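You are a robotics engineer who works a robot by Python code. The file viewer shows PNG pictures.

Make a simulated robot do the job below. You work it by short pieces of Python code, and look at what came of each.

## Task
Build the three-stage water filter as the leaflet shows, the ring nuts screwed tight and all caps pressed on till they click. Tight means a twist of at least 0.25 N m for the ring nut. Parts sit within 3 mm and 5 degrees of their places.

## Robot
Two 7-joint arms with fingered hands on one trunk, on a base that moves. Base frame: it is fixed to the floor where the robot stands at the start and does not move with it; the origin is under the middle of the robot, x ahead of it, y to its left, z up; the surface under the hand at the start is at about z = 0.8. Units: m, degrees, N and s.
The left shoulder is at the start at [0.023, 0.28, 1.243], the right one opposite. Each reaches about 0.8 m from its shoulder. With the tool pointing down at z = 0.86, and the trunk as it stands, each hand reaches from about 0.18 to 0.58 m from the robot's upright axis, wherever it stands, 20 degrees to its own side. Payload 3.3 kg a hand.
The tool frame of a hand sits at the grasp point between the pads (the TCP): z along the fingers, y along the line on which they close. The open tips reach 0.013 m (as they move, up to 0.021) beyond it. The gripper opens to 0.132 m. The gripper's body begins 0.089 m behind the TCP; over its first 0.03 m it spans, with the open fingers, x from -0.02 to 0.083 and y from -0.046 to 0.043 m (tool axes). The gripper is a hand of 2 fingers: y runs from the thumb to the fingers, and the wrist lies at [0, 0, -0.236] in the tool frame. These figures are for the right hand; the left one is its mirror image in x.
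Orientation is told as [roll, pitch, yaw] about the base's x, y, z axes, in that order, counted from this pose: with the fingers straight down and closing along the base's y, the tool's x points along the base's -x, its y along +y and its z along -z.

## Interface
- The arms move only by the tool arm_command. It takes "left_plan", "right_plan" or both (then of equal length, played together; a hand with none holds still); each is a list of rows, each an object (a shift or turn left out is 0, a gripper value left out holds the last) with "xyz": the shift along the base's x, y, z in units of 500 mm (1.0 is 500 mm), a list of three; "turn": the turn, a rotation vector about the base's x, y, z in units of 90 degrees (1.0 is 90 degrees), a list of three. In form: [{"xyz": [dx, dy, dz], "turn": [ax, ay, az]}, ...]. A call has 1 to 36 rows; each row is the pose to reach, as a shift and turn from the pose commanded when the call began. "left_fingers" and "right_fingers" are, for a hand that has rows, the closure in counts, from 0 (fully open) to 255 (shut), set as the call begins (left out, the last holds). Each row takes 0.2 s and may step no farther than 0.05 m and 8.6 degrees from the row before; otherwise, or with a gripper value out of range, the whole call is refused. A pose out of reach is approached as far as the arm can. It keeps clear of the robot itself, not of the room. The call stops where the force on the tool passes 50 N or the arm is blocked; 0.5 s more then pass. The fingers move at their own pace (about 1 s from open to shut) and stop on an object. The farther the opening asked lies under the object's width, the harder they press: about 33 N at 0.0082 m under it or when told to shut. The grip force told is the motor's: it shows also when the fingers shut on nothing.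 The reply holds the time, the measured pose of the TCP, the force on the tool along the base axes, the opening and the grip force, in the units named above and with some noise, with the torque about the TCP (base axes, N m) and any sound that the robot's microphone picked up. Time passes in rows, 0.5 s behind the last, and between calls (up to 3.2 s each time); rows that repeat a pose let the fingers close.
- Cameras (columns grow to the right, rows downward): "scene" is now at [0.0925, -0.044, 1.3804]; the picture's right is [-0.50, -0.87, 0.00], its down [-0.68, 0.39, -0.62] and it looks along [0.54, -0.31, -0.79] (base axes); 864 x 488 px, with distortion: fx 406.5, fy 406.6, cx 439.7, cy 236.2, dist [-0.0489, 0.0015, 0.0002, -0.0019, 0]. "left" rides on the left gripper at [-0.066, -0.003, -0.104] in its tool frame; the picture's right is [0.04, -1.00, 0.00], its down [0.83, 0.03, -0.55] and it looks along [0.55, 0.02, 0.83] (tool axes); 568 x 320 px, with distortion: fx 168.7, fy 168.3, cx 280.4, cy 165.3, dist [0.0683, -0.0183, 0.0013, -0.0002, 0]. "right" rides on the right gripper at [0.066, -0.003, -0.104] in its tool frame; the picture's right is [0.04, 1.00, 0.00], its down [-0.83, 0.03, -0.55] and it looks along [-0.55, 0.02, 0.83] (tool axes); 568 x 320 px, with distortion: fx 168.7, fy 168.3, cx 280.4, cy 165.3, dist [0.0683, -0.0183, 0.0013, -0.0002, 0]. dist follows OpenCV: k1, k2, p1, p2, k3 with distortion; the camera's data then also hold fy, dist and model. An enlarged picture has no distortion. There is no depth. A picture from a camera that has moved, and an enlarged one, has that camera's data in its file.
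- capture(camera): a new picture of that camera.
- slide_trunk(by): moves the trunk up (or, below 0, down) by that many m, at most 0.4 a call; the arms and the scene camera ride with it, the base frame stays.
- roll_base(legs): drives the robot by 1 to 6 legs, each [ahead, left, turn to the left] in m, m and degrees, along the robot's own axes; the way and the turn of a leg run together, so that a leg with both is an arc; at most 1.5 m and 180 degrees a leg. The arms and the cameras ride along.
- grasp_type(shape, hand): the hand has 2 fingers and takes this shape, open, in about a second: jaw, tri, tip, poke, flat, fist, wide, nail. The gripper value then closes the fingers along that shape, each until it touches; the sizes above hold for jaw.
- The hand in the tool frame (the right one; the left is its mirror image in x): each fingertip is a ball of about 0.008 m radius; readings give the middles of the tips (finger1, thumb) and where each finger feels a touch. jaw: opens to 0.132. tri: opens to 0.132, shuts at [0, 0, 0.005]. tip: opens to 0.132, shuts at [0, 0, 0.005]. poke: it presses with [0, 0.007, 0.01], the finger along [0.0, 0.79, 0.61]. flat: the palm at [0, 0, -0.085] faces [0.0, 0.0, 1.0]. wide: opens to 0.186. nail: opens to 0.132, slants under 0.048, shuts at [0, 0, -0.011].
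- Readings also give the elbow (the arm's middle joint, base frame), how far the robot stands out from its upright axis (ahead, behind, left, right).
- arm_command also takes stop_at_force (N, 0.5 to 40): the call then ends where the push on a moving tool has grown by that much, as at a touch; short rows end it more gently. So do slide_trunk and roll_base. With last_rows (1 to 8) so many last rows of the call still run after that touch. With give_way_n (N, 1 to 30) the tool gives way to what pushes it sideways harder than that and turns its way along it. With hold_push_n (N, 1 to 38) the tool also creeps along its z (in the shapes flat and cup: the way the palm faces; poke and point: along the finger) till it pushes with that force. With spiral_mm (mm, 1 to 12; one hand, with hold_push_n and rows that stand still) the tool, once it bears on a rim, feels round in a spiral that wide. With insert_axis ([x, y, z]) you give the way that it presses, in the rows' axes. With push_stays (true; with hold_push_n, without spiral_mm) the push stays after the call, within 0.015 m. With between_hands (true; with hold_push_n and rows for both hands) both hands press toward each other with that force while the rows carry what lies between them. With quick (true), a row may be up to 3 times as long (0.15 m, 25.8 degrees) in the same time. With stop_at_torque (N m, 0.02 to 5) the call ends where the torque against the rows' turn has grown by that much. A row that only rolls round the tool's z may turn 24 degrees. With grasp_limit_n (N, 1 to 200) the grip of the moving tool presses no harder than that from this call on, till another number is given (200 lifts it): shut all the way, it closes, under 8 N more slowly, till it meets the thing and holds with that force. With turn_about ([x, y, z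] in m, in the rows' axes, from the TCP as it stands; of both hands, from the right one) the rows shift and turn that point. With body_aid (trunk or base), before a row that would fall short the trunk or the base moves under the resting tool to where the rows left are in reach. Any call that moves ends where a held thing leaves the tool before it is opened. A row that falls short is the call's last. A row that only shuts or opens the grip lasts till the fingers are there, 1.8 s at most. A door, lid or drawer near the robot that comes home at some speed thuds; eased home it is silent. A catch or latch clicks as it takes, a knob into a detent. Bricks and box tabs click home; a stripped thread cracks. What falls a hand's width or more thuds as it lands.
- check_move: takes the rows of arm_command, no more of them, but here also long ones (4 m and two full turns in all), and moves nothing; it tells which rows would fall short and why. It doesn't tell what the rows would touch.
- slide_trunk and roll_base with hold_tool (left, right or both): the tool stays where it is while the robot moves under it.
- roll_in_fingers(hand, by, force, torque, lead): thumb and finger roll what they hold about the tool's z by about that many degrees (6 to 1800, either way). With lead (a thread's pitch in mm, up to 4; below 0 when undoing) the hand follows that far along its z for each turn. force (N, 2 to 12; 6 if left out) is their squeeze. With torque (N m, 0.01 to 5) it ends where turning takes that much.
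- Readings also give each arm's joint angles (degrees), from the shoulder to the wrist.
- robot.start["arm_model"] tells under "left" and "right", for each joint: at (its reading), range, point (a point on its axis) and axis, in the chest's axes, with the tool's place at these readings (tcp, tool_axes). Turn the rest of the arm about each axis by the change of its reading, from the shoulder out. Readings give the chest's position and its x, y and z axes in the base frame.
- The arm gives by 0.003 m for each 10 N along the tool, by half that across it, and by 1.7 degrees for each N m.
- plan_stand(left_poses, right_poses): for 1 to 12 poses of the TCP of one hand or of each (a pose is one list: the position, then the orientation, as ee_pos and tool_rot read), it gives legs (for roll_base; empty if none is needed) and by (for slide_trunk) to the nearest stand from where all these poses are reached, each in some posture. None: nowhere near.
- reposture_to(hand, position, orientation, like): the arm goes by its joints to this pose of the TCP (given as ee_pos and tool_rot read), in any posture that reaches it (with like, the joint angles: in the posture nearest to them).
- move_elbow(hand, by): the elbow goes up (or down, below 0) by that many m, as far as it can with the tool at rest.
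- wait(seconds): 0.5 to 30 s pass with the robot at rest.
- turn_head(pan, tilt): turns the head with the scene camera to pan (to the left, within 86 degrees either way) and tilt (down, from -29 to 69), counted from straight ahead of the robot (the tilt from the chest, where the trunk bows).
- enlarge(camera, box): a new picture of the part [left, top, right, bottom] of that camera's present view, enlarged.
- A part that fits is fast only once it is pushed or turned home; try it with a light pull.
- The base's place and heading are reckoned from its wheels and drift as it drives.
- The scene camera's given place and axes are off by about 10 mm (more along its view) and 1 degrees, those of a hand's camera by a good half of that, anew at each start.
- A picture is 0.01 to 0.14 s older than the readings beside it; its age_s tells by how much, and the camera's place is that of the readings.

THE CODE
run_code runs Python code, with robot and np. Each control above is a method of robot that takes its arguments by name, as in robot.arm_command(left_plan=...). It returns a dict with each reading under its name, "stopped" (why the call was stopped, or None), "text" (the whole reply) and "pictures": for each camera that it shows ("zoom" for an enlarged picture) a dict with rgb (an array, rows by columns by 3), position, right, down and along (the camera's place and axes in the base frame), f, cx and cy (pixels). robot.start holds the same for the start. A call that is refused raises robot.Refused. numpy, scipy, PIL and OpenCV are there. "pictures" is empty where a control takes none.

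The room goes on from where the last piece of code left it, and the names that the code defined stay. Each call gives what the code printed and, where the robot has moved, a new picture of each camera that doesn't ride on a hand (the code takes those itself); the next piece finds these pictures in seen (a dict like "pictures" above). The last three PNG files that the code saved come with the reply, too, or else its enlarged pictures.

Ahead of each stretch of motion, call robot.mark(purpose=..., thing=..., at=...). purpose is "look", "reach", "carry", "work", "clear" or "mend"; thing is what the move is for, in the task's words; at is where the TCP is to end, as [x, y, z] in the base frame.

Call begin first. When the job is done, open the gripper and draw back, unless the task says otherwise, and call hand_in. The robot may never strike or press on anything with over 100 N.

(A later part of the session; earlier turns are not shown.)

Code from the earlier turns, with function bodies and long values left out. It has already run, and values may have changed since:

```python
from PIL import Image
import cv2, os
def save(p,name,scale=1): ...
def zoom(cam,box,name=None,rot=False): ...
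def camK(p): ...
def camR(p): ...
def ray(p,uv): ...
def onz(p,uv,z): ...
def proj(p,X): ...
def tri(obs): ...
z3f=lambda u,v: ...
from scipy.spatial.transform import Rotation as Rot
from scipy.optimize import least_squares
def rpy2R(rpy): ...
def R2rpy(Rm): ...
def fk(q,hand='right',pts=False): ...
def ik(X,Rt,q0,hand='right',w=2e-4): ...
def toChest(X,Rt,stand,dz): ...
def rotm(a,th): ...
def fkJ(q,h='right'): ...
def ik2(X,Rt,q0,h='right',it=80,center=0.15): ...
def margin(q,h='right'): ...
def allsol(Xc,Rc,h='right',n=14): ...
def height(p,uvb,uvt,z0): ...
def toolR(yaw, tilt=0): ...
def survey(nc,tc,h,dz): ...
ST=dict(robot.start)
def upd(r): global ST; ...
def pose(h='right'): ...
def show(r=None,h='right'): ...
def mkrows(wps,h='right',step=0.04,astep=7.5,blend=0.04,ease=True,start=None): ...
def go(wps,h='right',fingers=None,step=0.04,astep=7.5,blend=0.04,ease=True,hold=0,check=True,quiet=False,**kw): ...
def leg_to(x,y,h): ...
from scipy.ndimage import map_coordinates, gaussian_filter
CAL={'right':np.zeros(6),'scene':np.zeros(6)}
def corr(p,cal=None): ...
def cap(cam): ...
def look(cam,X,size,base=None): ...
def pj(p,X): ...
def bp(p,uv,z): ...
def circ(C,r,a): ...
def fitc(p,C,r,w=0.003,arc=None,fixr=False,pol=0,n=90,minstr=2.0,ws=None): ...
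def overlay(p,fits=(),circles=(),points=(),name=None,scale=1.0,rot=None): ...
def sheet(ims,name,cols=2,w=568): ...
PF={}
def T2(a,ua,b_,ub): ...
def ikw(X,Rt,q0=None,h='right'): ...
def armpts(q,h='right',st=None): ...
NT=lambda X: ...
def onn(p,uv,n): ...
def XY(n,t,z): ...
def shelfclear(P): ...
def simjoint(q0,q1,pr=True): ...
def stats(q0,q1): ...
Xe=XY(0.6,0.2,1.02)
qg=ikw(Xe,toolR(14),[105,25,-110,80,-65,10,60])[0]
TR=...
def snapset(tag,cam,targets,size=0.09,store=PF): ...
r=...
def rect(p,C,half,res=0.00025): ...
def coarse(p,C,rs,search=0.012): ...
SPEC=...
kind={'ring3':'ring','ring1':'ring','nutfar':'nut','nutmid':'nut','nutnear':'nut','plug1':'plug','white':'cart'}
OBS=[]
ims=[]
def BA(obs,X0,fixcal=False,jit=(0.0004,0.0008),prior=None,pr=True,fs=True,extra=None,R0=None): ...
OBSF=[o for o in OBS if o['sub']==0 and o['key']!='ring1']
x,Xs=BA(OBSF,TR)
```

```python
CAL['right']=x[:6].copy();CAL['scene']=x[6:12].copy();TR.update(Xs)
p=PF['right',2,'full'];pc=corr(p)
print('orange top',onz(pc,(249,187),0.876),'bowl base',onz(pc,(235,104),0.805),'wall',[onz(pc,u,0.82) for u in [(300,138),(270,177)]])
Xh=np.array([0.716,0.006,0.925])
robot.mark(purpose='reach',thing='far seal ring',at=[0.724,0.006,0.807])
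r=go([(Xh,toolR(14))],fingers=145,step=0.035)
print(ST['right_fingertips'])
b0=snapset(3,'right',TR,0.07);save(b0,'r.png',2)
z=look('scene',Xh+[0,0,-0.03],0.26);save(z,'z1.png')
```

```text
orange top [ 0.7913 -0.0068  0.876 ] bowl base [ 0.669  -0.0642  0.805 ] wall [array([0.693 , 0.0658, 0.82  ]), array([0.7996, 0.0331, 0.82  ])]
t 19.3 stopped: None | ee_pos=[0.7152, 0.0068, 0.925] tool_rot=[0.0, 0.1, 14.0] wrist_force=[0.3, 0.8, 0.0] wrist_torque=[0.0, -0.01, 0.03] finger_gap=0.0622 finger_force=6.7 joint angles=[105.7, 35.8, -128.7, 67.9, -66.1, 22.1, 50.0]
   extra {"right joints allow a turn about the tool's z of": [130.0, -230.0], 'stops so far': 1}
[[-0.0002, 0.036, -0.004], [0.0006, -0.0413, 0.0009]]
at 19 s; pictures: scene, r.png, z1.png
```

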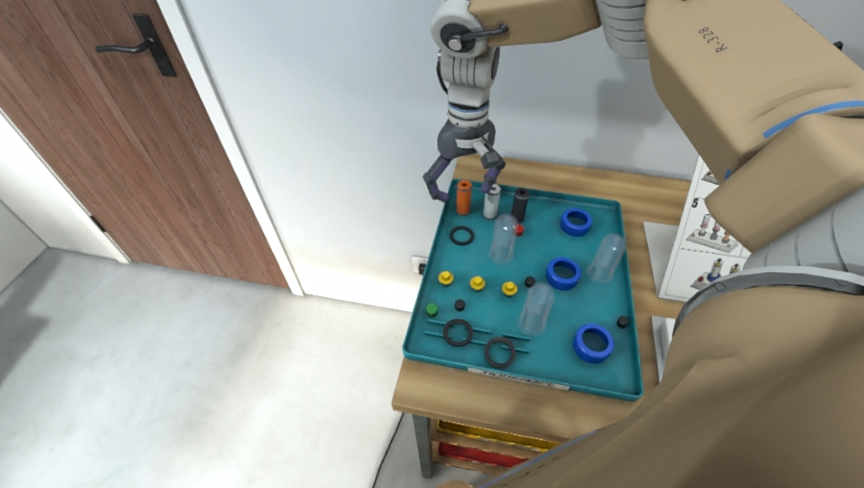

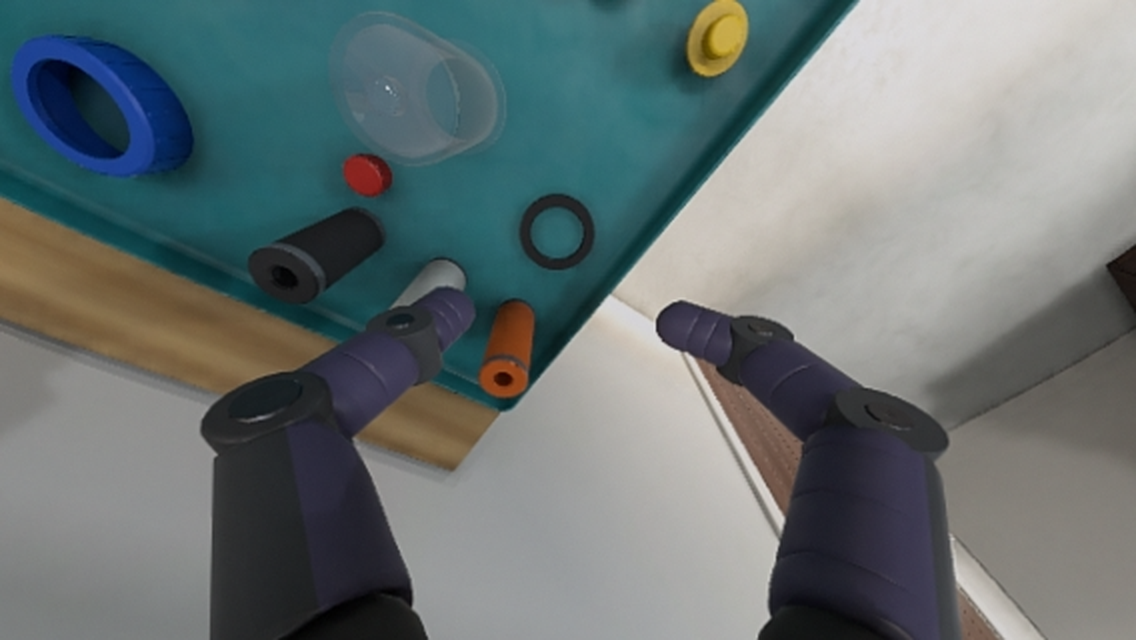

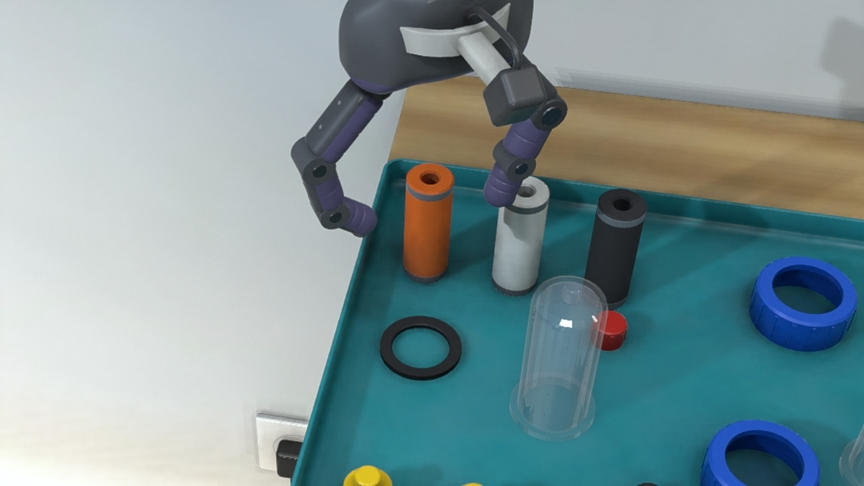

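```python
r=upd(robot.wait(seconds=0.5));show(r);print(ST['right_fingertips'])
P0,R0_=pose()
zs=look('scene',P0+[0,0,0.03],0.13);save(zs,'z1.png')
zr=look('right',P0+R0_@[0,0.05,-0.01],0.05);zr2=look('right',P0+R0_@[0,-0.05,-0.01],0.05)
sheet([zr2['rgb'],zr['rgb']],'z2.png',2,700)
```

```text
t 19.8 stopped: None | ee_pos=[0.7155, 0.0071, 0.9253] tool_rot=[0.1, -0.1, 14.0] wrist_force=[-0.5, -0.6, 0.4] mean force=[0.17, 0.03, 0.34] wrist_torque=[-0.03, -0.04, 0.0] finger_gap=0.058 finger_force=0.1 joint angles=[105.8, 35.9, -128.6, 68.1, -66.1, 21.9, 50.2]
   extra {'stops so far': 1}
[[-0.0001, 0.0316, -0.0061], [0.0001, -0.0348, -0.002]]
at 20 s; pictures: scene, z1.png, z2.png
```

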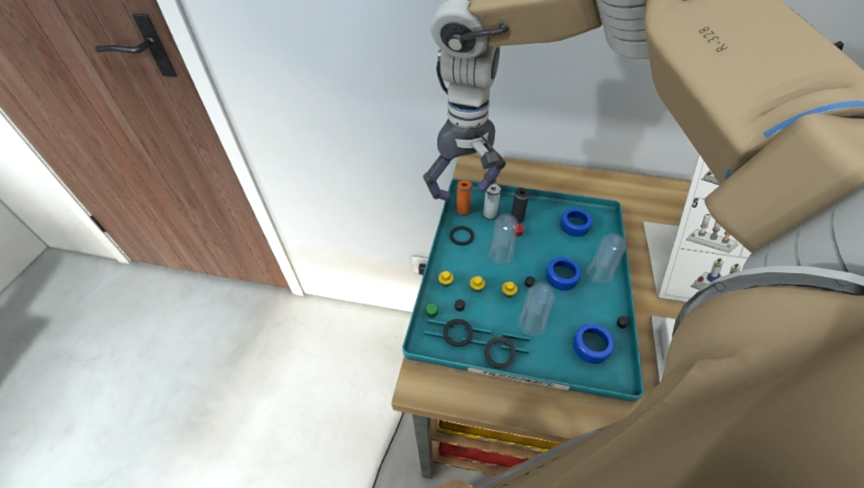

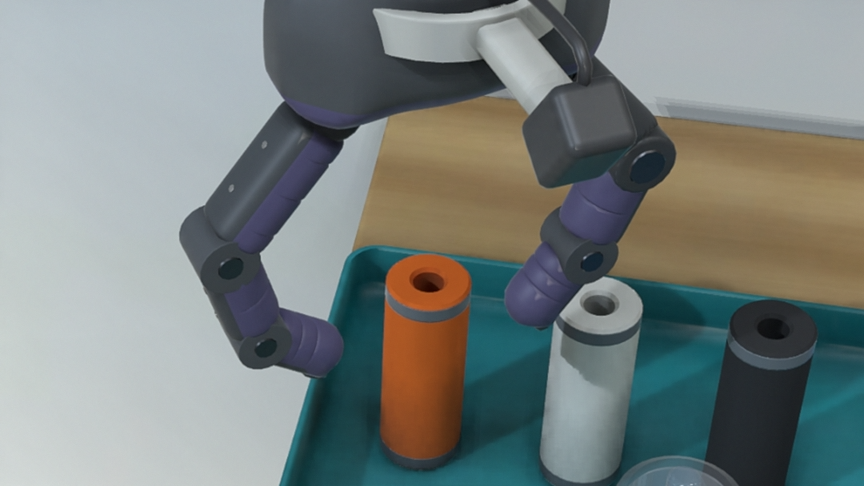

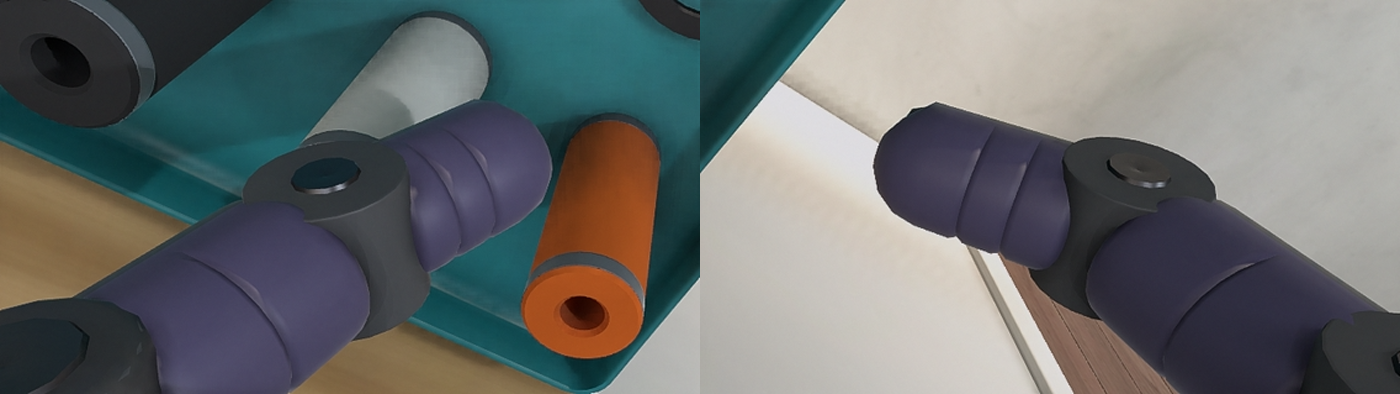

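```python
def intool(p,uv,x=0.0):
    P,Rt=p['tcp'];o,v=ray(corr(p),uv);o=Rt.T@(o-P);v=Rt.T@v;return o+v*(x-o[0])/v[0]
def tritool(obs):
    P,Rt=obs[0][0]['tcp'];X,e=tri([(corr(p),u) for p,u in obs]);return Rt.T@(X-P),round(float(e[0]),4)
k2=568/700
print('finger dist',tritool([(zs,(263,348)),(zr,((1140-700)*k2,170*k2))]))
print('thumb dist',tritool([(zs,(593,261)),(zr2,(327*k2,175*k2))]))
print('thumb mid',tritool([(zs,(648,165)),(zr2,(20*k2,350*k2))]))
print('finger mid',intool(zs,(231,268),0.013))
print('finger tip',tritool([(zs,(320,345)),(zr,((925-700)*k2,165*k2))]))
print('thumb tip',tritool([(zs,(531,300)),(zr2,(497*k2,163*k2))]))
print('finger nail',intool(zs,(315,377),0.0),'thumb nail',intool(zs,(541,328),0.0))
for nm,X in [('finger',ST['right_fingertips'][0]),('thumb',ST['right_fingertips'][1])]:
    W=P0+R0_@np.array(X);print(nm,pj(corr(zs),W),pj(corr(zr if nm=='finger' else zr2),W)/k2)
print('cam corners',[intool(zs,u,0.08) for u in [(541,187),(627,170),(558,143),(637,128)]])
ims=[]
for (cam,tag,k_),p in PF.items():
    if tag!=3 or k_ not in('ring3','nutfar','plug1'): continue
    r_,pol,arc=SPEC[kind[k_]][0];r_={'ring':0.0243,'nut':0.0207,'plug':0.013}[kind[k_]]
    C=coarse(p,TR[k_],[(r_,pol,arc)],0.008)
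    ft=fitc(p,C,r_,w=0.0015,arc=arc,pol=pol);ft.update(key=k_,sub=0,kind=kind[k_],tag=tag);OBSF.append(ft);print(k_,ft['C'],ft['r'],ft['n']);ims.append(overlay(p,[ft]))
zw=look('right',(0.735,0.045,0.81),0.09);ims.append(zw['rgb']);sheet(ims,'z1.png')
x,Xs=BA(OBSF,TR)
```

```text
finger dist (array([ 0.008 ,  0.0545, -0.0163]), 0.0004)
thumb dist (array([ 0.0102, -0.0456, -0.0203]), 0.0002)
thumb mid (array([ 0.0105, -0.0591, -0.0501]), 0.001)
finger mid [ 0.013   0.0653 -0.0531]
finger tip (array([ 0.0005,  0.0343, -0.0044]), 0.0005)
thumb tip (array([ 0.0008, -0.0321, -0.0018]), 0.0003)
finger nail [0.     0.0358 0.0075] thumb nail [-0.     -0.0365  0.0112]
finger [[328.9826 338.5433]] [[208.721  178.6318]]
thumb [[539.5137 295.9859]] [[479.4122 169.1342]]
cam corners [array([ 0.08  ,  0.0111, -0.1155]), array([ 0.08  , -0.0114, -0.1143]), array([ 0.08  ,  0.0078, -0.1274]), array([ 0.08  , -0.0125, -0.1262])]
ring3 [0.7238 0.0053 0.8061] 0.02448459603890344 50
nutfar [ 0.7244 -0.2286  0.8262] 0.020887460401352087 90
plug1 [0.6145 0.0507 0.8196] 0.013053865488933121 47
cost 70.9 n 768
right rot deg [0.4415 0.0395 0.8025] shift mm [-2.5071  2.3532  5.5716] sd [0.06 0.08 0.14] [1.4 2.6 3.5] fscale 0.0011
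scene rot deg [-0.0177 -0.2196  0.2312] shift mm [  0.7474   1.8957 -17.3395] sd [0.07 0.1  0.13] [1.2 2.8 3.4] fscale -0.0023
  nutfar [ 0.7219 -0.2273  0.828 ] [1.7 1.6 4.2]
  nutmid [ 0.6012 -0.1607  0.8284] [1.5 1.4 4.2]
  nutnear [ 0.4627 -0.1651  0.8288] [1.3 1.3 4.2]
  plug1 [0.6143 0.0497 0.8214] [1.4 1.4 4.1]
  ring3 [0.7224 0.0043 0.8079] [1.5 1.6 4.2]
  white [ 0.772  -0.0622  0.878 ] [1.6 1.7 4.1]
 radii {('cart', 0): 0.00513, ('nut', 0): 0.02067, ('plug', 0): 0.01301, ('ring', 0): 0.02429}
  jit ('right', 0) [ 0.002 -0.018 -0.038] [-0.03  0.03 -0.35]
  jit ('right', 1) [ 0.045 -0.051  0.005] [-0.05  0.03 -0.39]
  jit ('right', 2) [-0.054  0.035  0.027] [-0.02 -0.38  0.91]
  jit ('right', 3) [0.004 0.025 0.002] [ 0.13  0.32 -0.2 ]
  jit ('scene', 0) [ 0.013 -0.006  0.007] [-0.04  0.05 -0.05]
  jit ('scene', 2) [-0.01   0.008 -0.008] [ 0.   -0.05  0.07]
 worst [(0.12, 'scene', 2, 'white'), (0.11, 'scene', 0, 'white'), (0.09, 'right', 1, 'ring3'), (0.08, 'right', 2, 'white')]
at 20 s; pictures: z1.png
```

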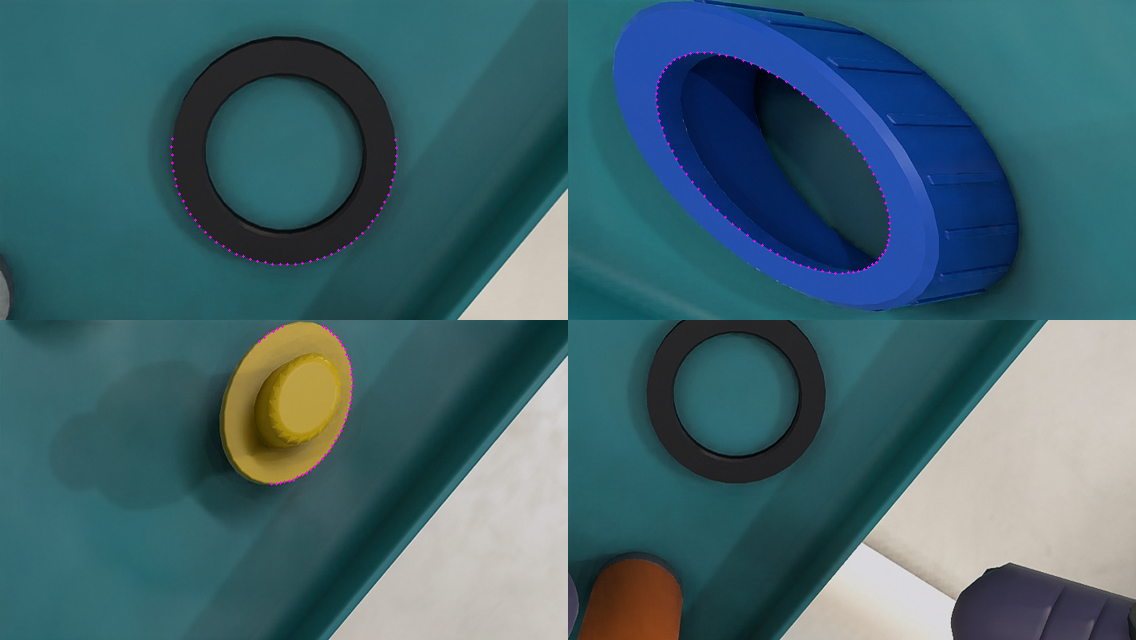

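```python
CAL['right']=x[:6].copy();CAL['scene']=x[6:12].copy();TR.update(Xs)
C3=TR['ring3']
zs2=look('scene',C3+[-0.01,0.015,0],0.05);save(zs2,'z1.png',1.5)
fb=fitc(zs2,C3-[0,0,0.003],0.0243,w=0.002,arc=(110,250),pol=1,fixr=True);ftp=fitc(zs2,C3,0.0243,w=0.002,arc=(-70,70),pol=1,fixr=True)
o,v=ray(corr(zs2),pj(corr(zs2),fb['C'])[0]);s=np.dot(ftp['C'][:2]-o[:2],v[:2])/np.dot(v[:2],v[:2]);print('thickness',C3[2]-(o+s*v)[2])
zc=look('scene',(0.55,0.115,0.81),0.07);save(zc,'z2.png')
zc2=look('scene',(0.82,0.02,0.81),0.07);zc3=look('right',(0.82,0.02,0.81),0.07);sheet([zc2['rgb'],zc3['rgb']],'z3.png',2,864)
```

```text
thickness 0.0034136823304388164
at 20 s; pictures: z1.png, z2.png, z3.png
```

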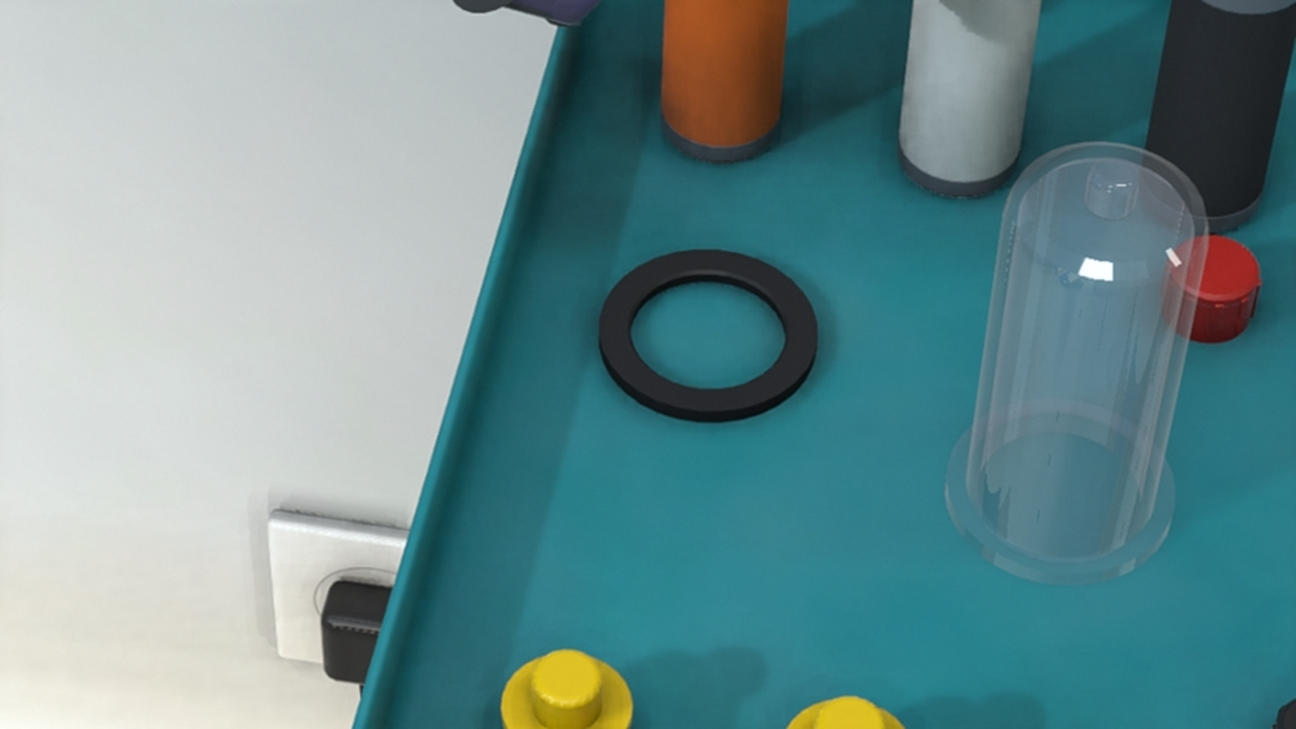

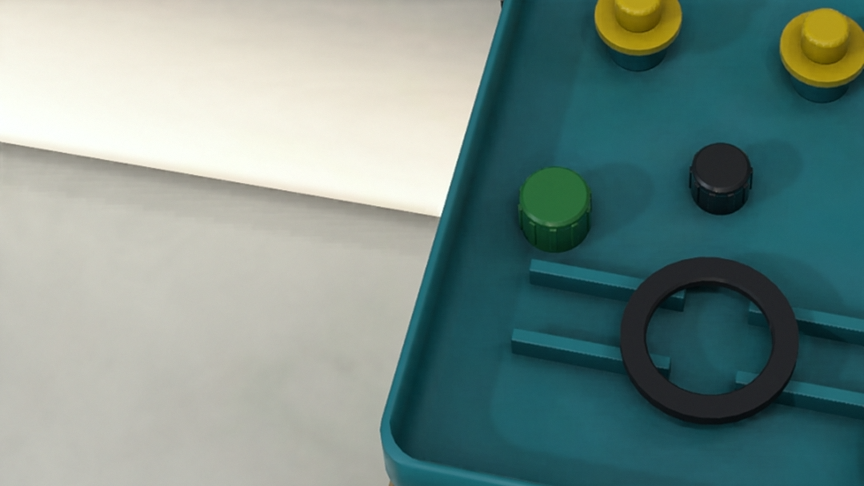

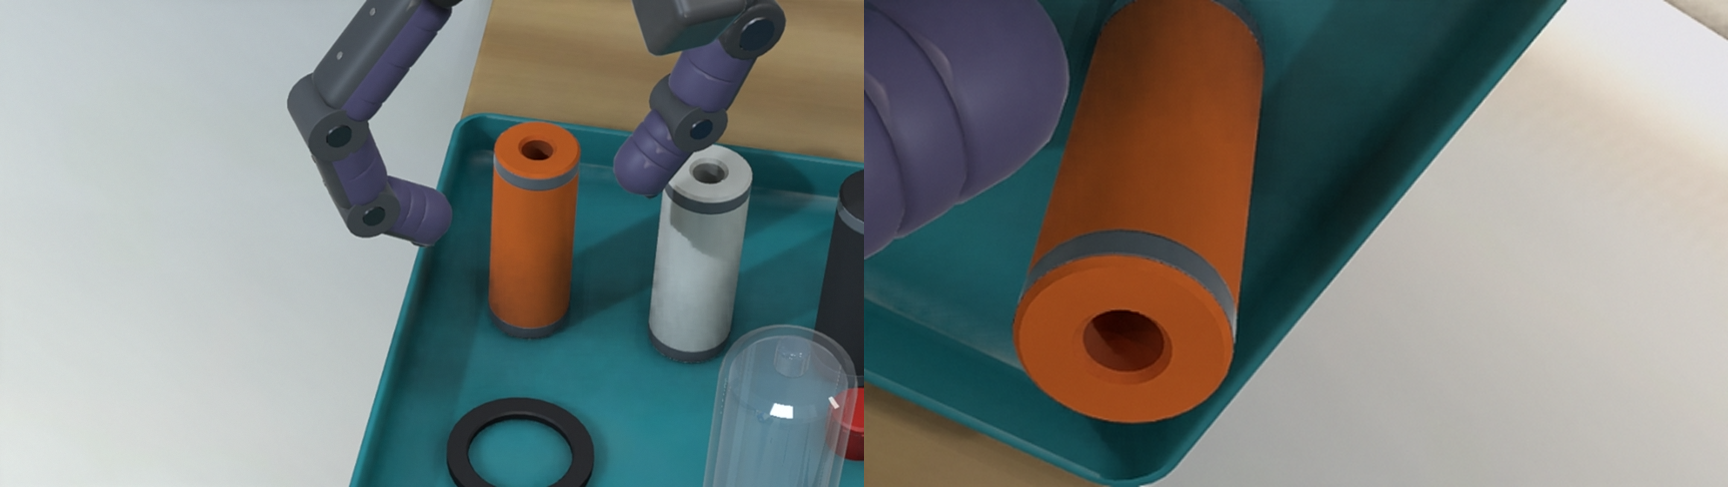

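```python
k3=568/864
print(tri([(corr(zc2),(461,121)),(corr(zc3),((1148-864)*k3,474*k3))]))
p1=PF['right',1,'white'];save(p1,'z1.png',1.5)
for z_ in [0.815,0.82,0.825]:
    A=np.array([onz(corr(zs2),(u/1.5,v/1.5),z_) for u,v in [(553,40),(470,330),(375,660)]]+[onz(corr(zw),u,z_) for u in [(1045-568,0),(885-568,210),(790-568,319)]])
    print(z_,(NT(A)-NT(C3))[:,1])
q=PF['right',1,'ring3'];save(q,'z2.png',1.5)
```

```text
(array([0.8728, 0.0036, 0.8206]), [np.float64(0.0006706804480691646), np.float64(0.0006706804480692886)])
0.815 [0.0495 0.0505 0.0516 0.0527 0.0556 0.0543]
0.82 [0.0486 0.0496 0.0506 0.0506 0.0534 0.0521]
0.825 [0.0476 0.0486 0.0497 0.0485 0.0512 0.05  ]
at 20 s; pictures: z1.png, z2.png
```

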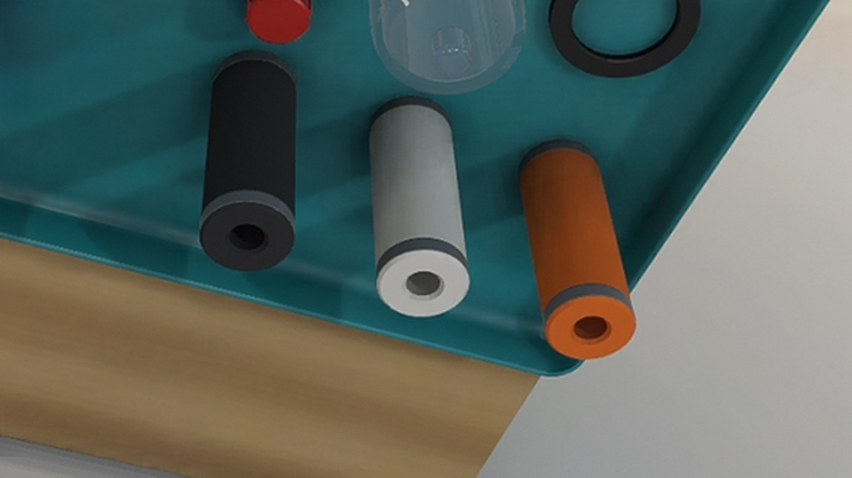

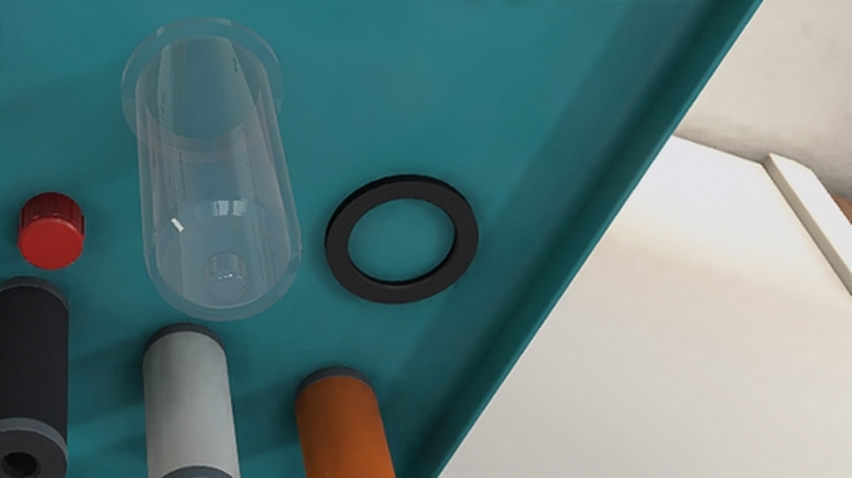

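```python
pb=look('right',(0.667,-0.066,0.85),0.1);ps=look('scene',(0.667,-0.066,0.85),0.12)
print('bowl nipple',tri([(corr(PF['right',3,'full']),(194,46)),(corr(zs2),(1113/1.5,177/1.5))]),'flange',onz(corr(zs2),(1060/1.5,490/1.5),0.807))
print('black',onz(corr(PF['right',3,'full']),(142,138),0.878),'orange',onz(corr(PF['right',3,'full']),(252,189),0.878))
yaw=3;u=np.array([np.cos(np.radians(yaw-90)),np.sin(np.radians(yaw-90)),0])
B=C3+0.0207*u;print(B)
r=go([((B[0],B[1],0.885),toolR(yaw)),((B[0],B[1],0.826),None)],fingers=214,step=0.018,blend=0.02,hold=1)
print(ST['right_fingertips'])
P0,R0_=pose()
za=look('right',P0+[0,0.005,-0.008],0.06);zb=look('scene',P0+[0,0.005,0.02],0.09);save(za,'z1.png',1.5);save(zb,'z2.png',1.3)
```

```text
bowl nipple (array([ 0.6674, -0.0622,  0.9028]), [np.float64(0.0002486413367524593), np.float64(0.0002486413367524396)]) flange [ 0.6683 -0.0629  0.807 ]
black [ 0.754  -0.1161  0.878 ] orange [ 0.7893 -0.0091  0.878 ]
[ 0.7234 -0.0164  0.8079]
t 21.8 stopped: None | ee_pos=[0.7238, -0.0185, 0.8253] tool_rot=[-0.2, 0.2, 3.0] wrist_force=[0.2, 0.2, 0.8] wrist_torque=[0.02, 0.02, 0.04] finger_gap=0.0196 finger_force=0.1 joint angles=[88.3, 34.8, -124.0, 54.2, -58.9, 18.0, 53.3]
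   extra {"right joints allow a turn about the tool's z of": [140.0, -240.0], 'stops so far': 1}
[[-0.0003, 0.0187, -0.0119], [0.0001, -0.0188, -0.0112]]
at 22 s; pictures: scene, z1.png, z2.png
```

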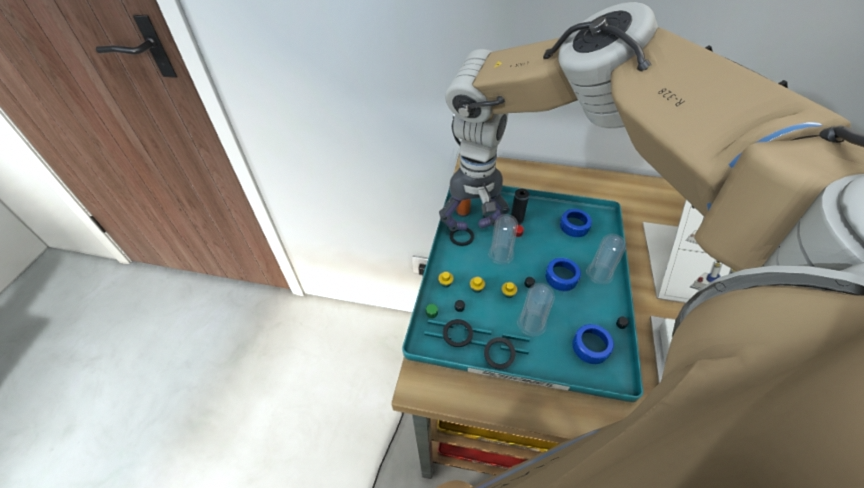

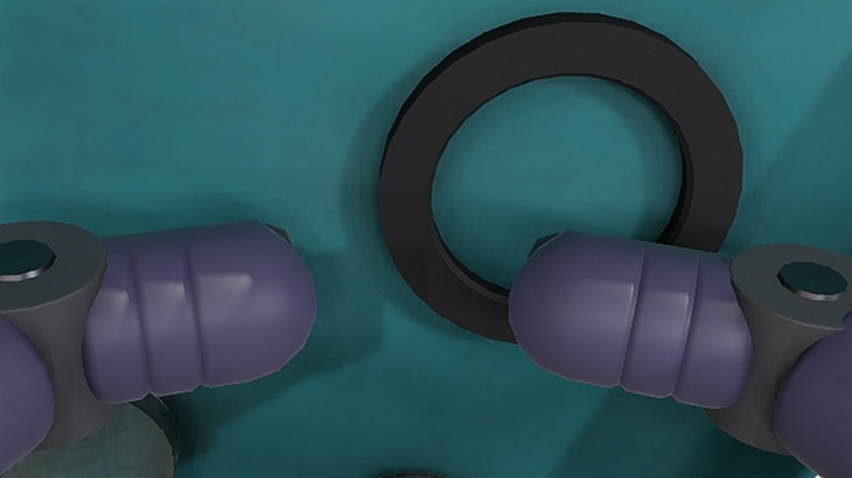

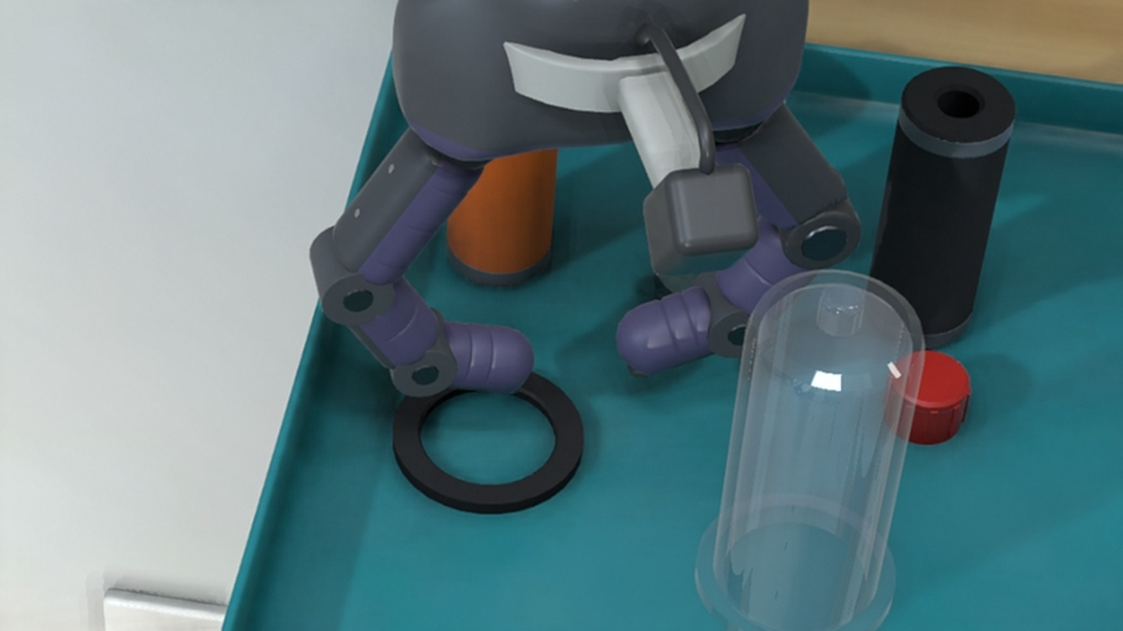

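```python
def ballfit(p,W,r=0.009,arc=None):
    pc=corr(p);u=pj(pc,W)[0];dep=np.dot(W-pc['position'],pc['along']);rp=r*p['f']/dep
    return u,rp
ft_=np.array(ST['right_fingertips'])
ims=[]
for p in (za,zb):
    im=cv2.resize(p['rgb'],None,fx=2,fy=2,interpolation=cv2.INTER_CUBIC)
    for t in ft_:
        u_,rp=ballfit(p,P0+R0_@t);print(u_,rp);cv2.circle(im,tuple(np.round(u_*2+0.5).astype(int).tolist()),int(rp*2),(255,255,0),1)
    ims.append(im)
Image.fromarray(ims[0]).save('z1.png');Image.fromarray(ims[1][300:800,450:1300]).save('z2.png')
ft=fitc(za,C3,0.0243,w=0.003,arc=[(-75,-40),(30,85)],pol=1,fixr=True);print(ft['C'],ft['n'])
ft2=fitc(za,C3,0.0171,w=0.003,arc=(100,260),pol=-1);print(ft2['C'],ft2['r'],ft2['n'])
```

```text
[375.3062 225.1648] 54.88744540365384
[146.2187 215.9969] 55.1708231274332
[391.8054 268.672 ] 28.098449085538093
[506.0091 256.344 ] 27.945341636044812
[0.7207 0.0038 0.8079] 17
[0.7204 0.0032 0.8079] 0.01624067825526454 34
at 22 s; pictures: z1.png, z2.png
```

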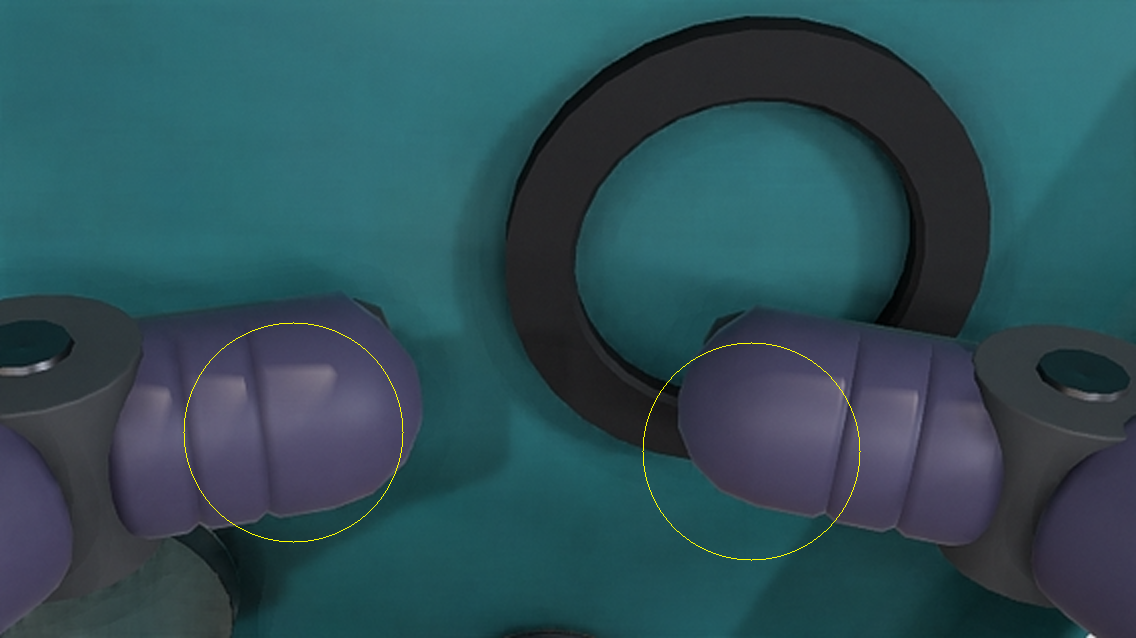

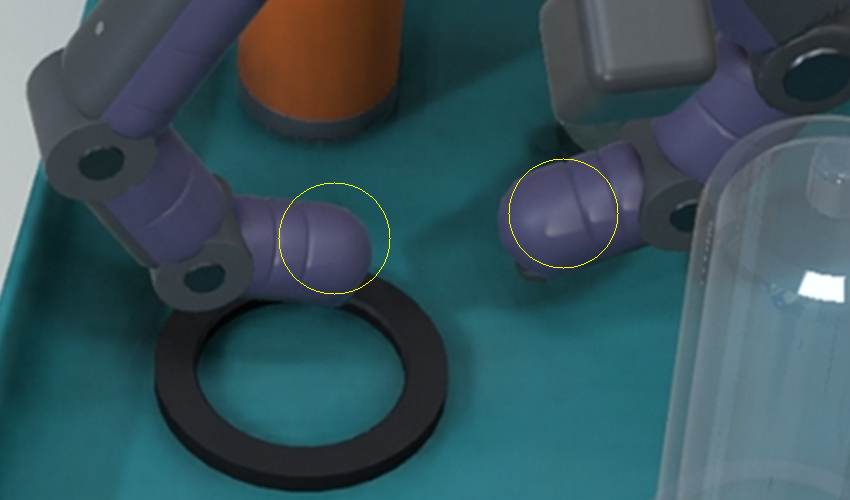

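```python
TIPS=[]
Wf,Wt=P0+R0_@ft_[0],P0+R0_@ft_[1]
TIPS.append((za,(Wf+Wt)/2,np.array([275.3,204.0]),2.0))
TIPS.append((zb,Wf,np.array([386.0,276.0]),2.5));TIPS.append((zb,Wt,np.array([500.5,258.5]),2.5))
def tipres(Xs,x):
    out=[]
    for p,W,uv,sg in TIPS:
        c=x[:6] if p['cam']=='right' else x[6:12]
        out+=list((pj(corr(p,c),W)[0]-uv)/sg)
    return out
ft=fitc(za,(0.7205,0.0035,0.8079),0.0233,w=0.002,arc=[(-85,-60),(30,100)],pol=1);print(ft['C'],ft['r'],ft['n'])
ft2=fitc(za,(0.7205,0.0035,0.8079),0.0163,w=0.001,arc=(90,270),pol=-1);print(ft2['C'],ft2['r'],ft2['n'])
ims=[overlay(za,[ft,ft2])]
ft.update(key='ring3',sub=0,kind='ring',tag=4);ft2.update(key='ring3',sub=1,kind='ring',tag=4);OBSF+= [ft,ft2]
for key in [('right',0,'ring3'),('right',1,'ring3'),('right',2,'ring3'),('right',3,'ring3'),('scene',2,'ring3')]:
    o0=[o for o in OBSF if o['p'] is PF[key]][0]
    C=bp(corr(PF[key]),o0['E'],C3[2]);s_=least_squares(lambda x:np.linalg.norm(C[:,:2]-x[:2],axis=1)-x[2],[C3[0],C3[1],0.024]).x
    f_=fitc(PF[key],(s_[0],s_[1],C3[2]),s_[2]*0.707,w=0.001,arc=(95,265),pol=-1);f_.update(key='ring3',sub=1,kind='ring',tag=key[1]);OBSF.append(f_);print(key,f_['r'],s_[2],f_['n'])
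f_=fitc(zb,C3,0.0243,w=0.002,arc=[(-100,-70),(50,100)],pol=1);f_.update(key='ring3',sub=0,kind='ring',tag=4);OBSF.append(f_)
f2=fitc(zb,C3,0.0171,w=0.002,arc=(95,265),pol=-1);f2.update(key='ring3',sub=1,kind='ring',tag=4);OBSF.append(f2);ims.append(overlay(zb,[f_,f2]));sheet(ims,'z1.png',2,800)
x,Xs=BA(OBSF,TR,extra=tipres);print(np.round(tipres(Xs,x),1))
```

```text
[0.7212 0.0041 0.8079] 0.024014760791444805 20
[0.7203 0.0032 0.8079] 0.0161722863639934 41
('right', 0, 'ring3') 0.017054930775471832 0.024289382023787626 42
('right', 1, 'ring3') 0.017059095679127972 0.024304484809406245 42
('right', 2, 'ring3') 0.017070535285203404 0.024210952656023924 42
('right', 3, 'ring3') 0.017100412148923036 0.024313360339494407 40
('scene', 2, 'ring3') 0.01707309948115909 0.02424328599132578 42
cost 209.4 n 969
right rot deg [0.6509 0.0002 0.8524] shift mm [-4.6648  5.2647  4.2412] sd [0.05 0.06 0.1 ] [0.3 0.3 1.5] fscale 0.0012
scene rot deg [-0.2501 -0.1226  0.2339] shift mm [  1.1979  -3.0022 -19.0137] sd [0.05 0.07 0.1 ] [1.  0.8 1.7] fscale -0.0024
  nutfar [ 0.7232 -0.2298  0.8294] [1.  0.5 1.4]
  nutmid [ 0.6022 -0.163   0.8301] [0.9 0.4 1.4]
  nutnear [ 0.4634 -0.1672  0.8311] [0.9 0.5 1.5]
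  plug1 [0.6155 0.0479 0.8228] [0.9 0.4 1.4]
  ring3 [0.7238 0.0022 0.8086] [0.9 0.4 1.4]
  white [ 0.7738 -0.0644  0.8791] [1.  0.4 1.3]
 radii {('cart', 0): 0.00513, ('nut', 0): 0.0207, ('plug', 0): 0.01303, ('ring', 0): 0.02446, ('ring', 1): 0.01717}
  jit ('right', 0) [ 0.038  0.019 -0.043] [-0.21 -0.13 -0.12]
  jit ('right', 1) [ 0.014 -0.057  0.009] [ 0.22  0.42 -0.03]
  jit ('right', 2) [-0.045  0.046  0.03 ] [-0.08 -0.39  0.58]
  jit ('right', 3) [0.023 0.028 0.002] [-0.1   0.09 -1.02]
  jit ('right', 4) [-0.045 -0.008  0.   ] [0.1  0.07 0.48]
  jit ('scene', 0) [0.021 0.    0.005] [-0.1   0.   -0.01]
  jit ('scene', 2) [-0.018 -0.005 -0.002] [ 0.25 -0.03 -0.08]
  jit ('scene', 4) [-0.013 -0.013 -0.007] [-0.08 -0.04  0.21]
 worst [(0.41, 'right', 4, 'ring3'), (0.17, 'right', 4, 'ring3'), (0.12, 'scene', 2, 'white'), (0.12, 'scene', 2, 'ring3')]
[-0.5  0.5  0.  -0.7 -0.2  1.3]
at 22 s; pictures: z1.png
```

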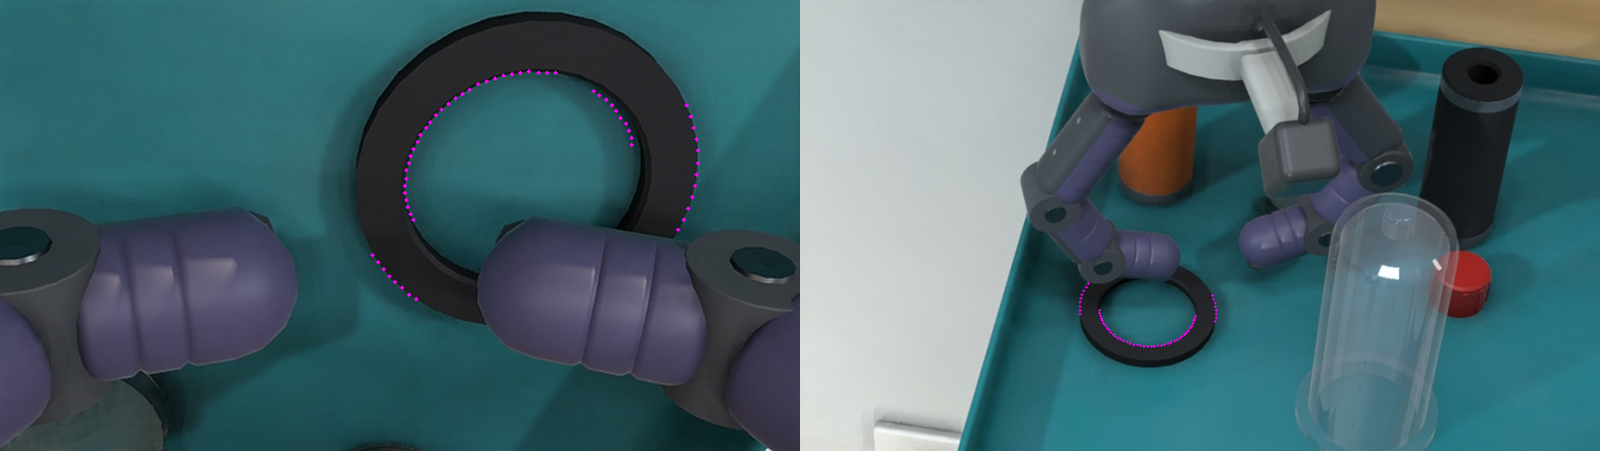

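```python
CAL['right']=x[:6].copy();CAL['scene']=x[6:12].copy();TR.update(Xs);C3=TR['ring3']
OBSF=[o for o in OBSF if not(o['p'] is za and o['sub']==1)]
f2=fitc(za,C3,0.0171,w=0.0012,arc=(95,265),pol=-1);f2.update(key='ring3',sub=1,kind='ring',tag=4);OBSF.append(f2);print(f2['C'],f2['r'],f2['n'])
x,Xs=BA(OBSF,TR,extra=tipres);CAL['right']=x[:6].copy();CAL['scene']=x[6:12].copy();TR.update(Xs);C3=TR['ring3']
def lin(d,step,first=None,hold=0):
    """straight rows by shift d; optional quicker first part (fraction, step)"""
    d=np.array(d,float);L_=np.linalg.norm(d);S=[];s=0
    while s<L_-1e-9:
        s=min(L_,s+(first[1] if first and s+first[1]<=first[0]+1e-9 else step));S.append(s)
    rows=[{'xyz':(d*s/L_/0.5).tolist()} for s in S];return rows+[rows[-1]]*hold
def cmd(rows,fingers=None,**kw):
    if fingers is not None: kw['right_fingers']=int(fingers)
    r=upd(robot.arm_command(right_plan=rows,**kw));show(r);return r
B=C3+0.0207*u
P0,_=pose()
r=cmd(lin([B[0]-P0[0],B[1]-P0[1],0.801-P0[2]],0.001,first=(0.012,0.004)),stop_at_force=2.5)
print(r['text'])
P0,R0_=pose()
za=look('right',P0+[0,0.005,-0.0],0.06);zb=look('scene',P0+[0,0.005,0.02],0.09);save(za,'z1.png',1.5);save(zb,'z2.png',1.3)
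```

```text
[0.7228 0.0016 0.8086] 0.016471176218156726 36
cost 221.7 n 984
right rot deg [ 0.6574 -0.0149  0.831 ] shift mm [-4.6257  5.2799  4.2289] sd [0.05 0.06 0.1 ] [0.3 0.3 1.5] fscale 0.0014
scene rot deg [-0.2523 -0.115   0.2125] shift mm [  1.1328  -3.0032 -18.9871] sd [0.05 0.07 0.1 ] [1.  0.8 1.7] fscale -0.0023
  nutfar [ 0.7232 -0.2298  0.8295] [1.  0.5 1.4]
  nutmid [ 0.6022 -0.163   0.8302] [0.9 0.4 1.4]
  nutnear [ 0.4634 -0.1672  0.8312] [0.9 0.5 1.5]
  plug1 [0.6156 0.0479 0.8228] [0.9 0.4 1.4]
  ring3 [0.7238 0.0022 0.8086] [0.9 0.4 1.4]
  white [ 0.7738 -0.0644  0.8791] [1.  0.4 1.3]
 radii {('cart', 0): 0.00513, ('nut', 0): 0.0207, ('plug', 0): 0.01303, ('ring', 0): 0.02447, ('ring', 1): 0.01716}
  jit ('right', 0) [ 0.041  0.025 -0.043] [-0.22 -0.13 -0.16]
  jit ('right', 1) [ 0.018 -0.061  0.01 ] [0.23 0.43 0.03]
  jit ('right', 2) [-0.041  0.047  0.03 ] [-0.07 -0.39  0.56]
  jit ('right', 3) [0.026 0.027 0.002] [-0.09  0.07 -1.05]
  jit ('right', 4) [-0.061 -0.007  0.001] [0.1 0.1 0.5]
  jit ('scene', 0) [0.02  0.002 0.004] [-0.09 -0.01 -0.02]
  jit ('scene', 2) [-0.019 -0.006 -0.002] [ 0.25 -0.03 -0.08]
  jit ('scene', 4) [-0.013 -0.014 -0.007] [-0.09 -0.04  0.22]
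 worst [(0.32, 'right', 4, 'ring3'), (0.21, 'right', 4, 'ring3'), (0.13, 'scene', 2, 'ring3'), (0.12, 'scene', 2, 'white')]
t 26.0 stopped: None | ee_pos=[0.725, -0.0181, 0.8006] tool_rot=[-0.2, 0.1, 3.0] wrist_force=[-0.1, -0.6, 2.2] wrist_torque=[-0.03, -0.02, 0.02] finger_gap=0.0197 finger_force=0.0 touch=[[-0.0013, 0.0171, -0.0025], [-0.0009, -0.0169, -0.003]] joint angles=[84.2, 32.5, -124.5, 48.9, -56.2, 19.2, 52.3]
   extra {"right joints allow a turn about the tool's z of": [150.0, -240.0], 'stops so far': 1}
time: 26.0
left_ee_pos: [0.1277, 0.5308, 1.0913]
left_tool_rot: [0.2, 0.2, 31.3]
left_wrist_force: [0.1, -0.1, -0.2]
left_wrist_torque: [0.0, -0.01, -0.04]
left_finger_gap: 0.1318
left_finger_force: 0.0
left_shape: jaw
left_fingertips: [[-0.0003, 0.0735, 0.0043], [0.0005, -0.0758, 0.0052]]
left_joint angles: [152.8, 60.7, -120.1, 142.7, -84.2, 37.1, -104.0]
left_elbow: [-0.0725, 0.6128, 1.3844]
right_ee_pos: [0.725, -0.0181, 0.8006]
right_tool_rot: [-0.2, 0.1, 3.0]
right_wrist_force: [-0.1, -0.6, 2.2]
right_wrist_torque: [-0.03, -0.02, 0.02]
right_finger_gap: 0.0197
right_finger_force: 0.0
right_shape: nail
right_fingertips: [[-0.0003, 0.0187, -0.0119], [0.0001, -0.0188, -0.0112]]
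right_touch: [[-0.0013, 0.0171, -0.0025], [-0.0009, -0.0169, -0.003]]
right_joint angles: [84.2, 32.5, -124.5, 48.9, -56.2, 19.2, 52.3]
right_elbow: [0.5582, -0.1042, 1.203]
right joints allow a turn about the tool's z of: [150.0, -240.0]
trunk travel left (down, up): [-0.526, 0.235]
robot x, y, heading: [0.1052, 0.1079, 31.1]
stands out: [0.513, 0.302, 0.59, 0.496]
chest position: [0.1107, 0.1122, 1.2457]
chest axes: [[0.8542, 0.5196, -0.0174], [-0.5197, 0.8544, -0.0001], [0.0148, 0.0091, 0.9998]]
head pan, tilt: [-37.9, 47.9]
stops so far: 1
at 26 s; pictures: scene, z1.png, z2.png
```

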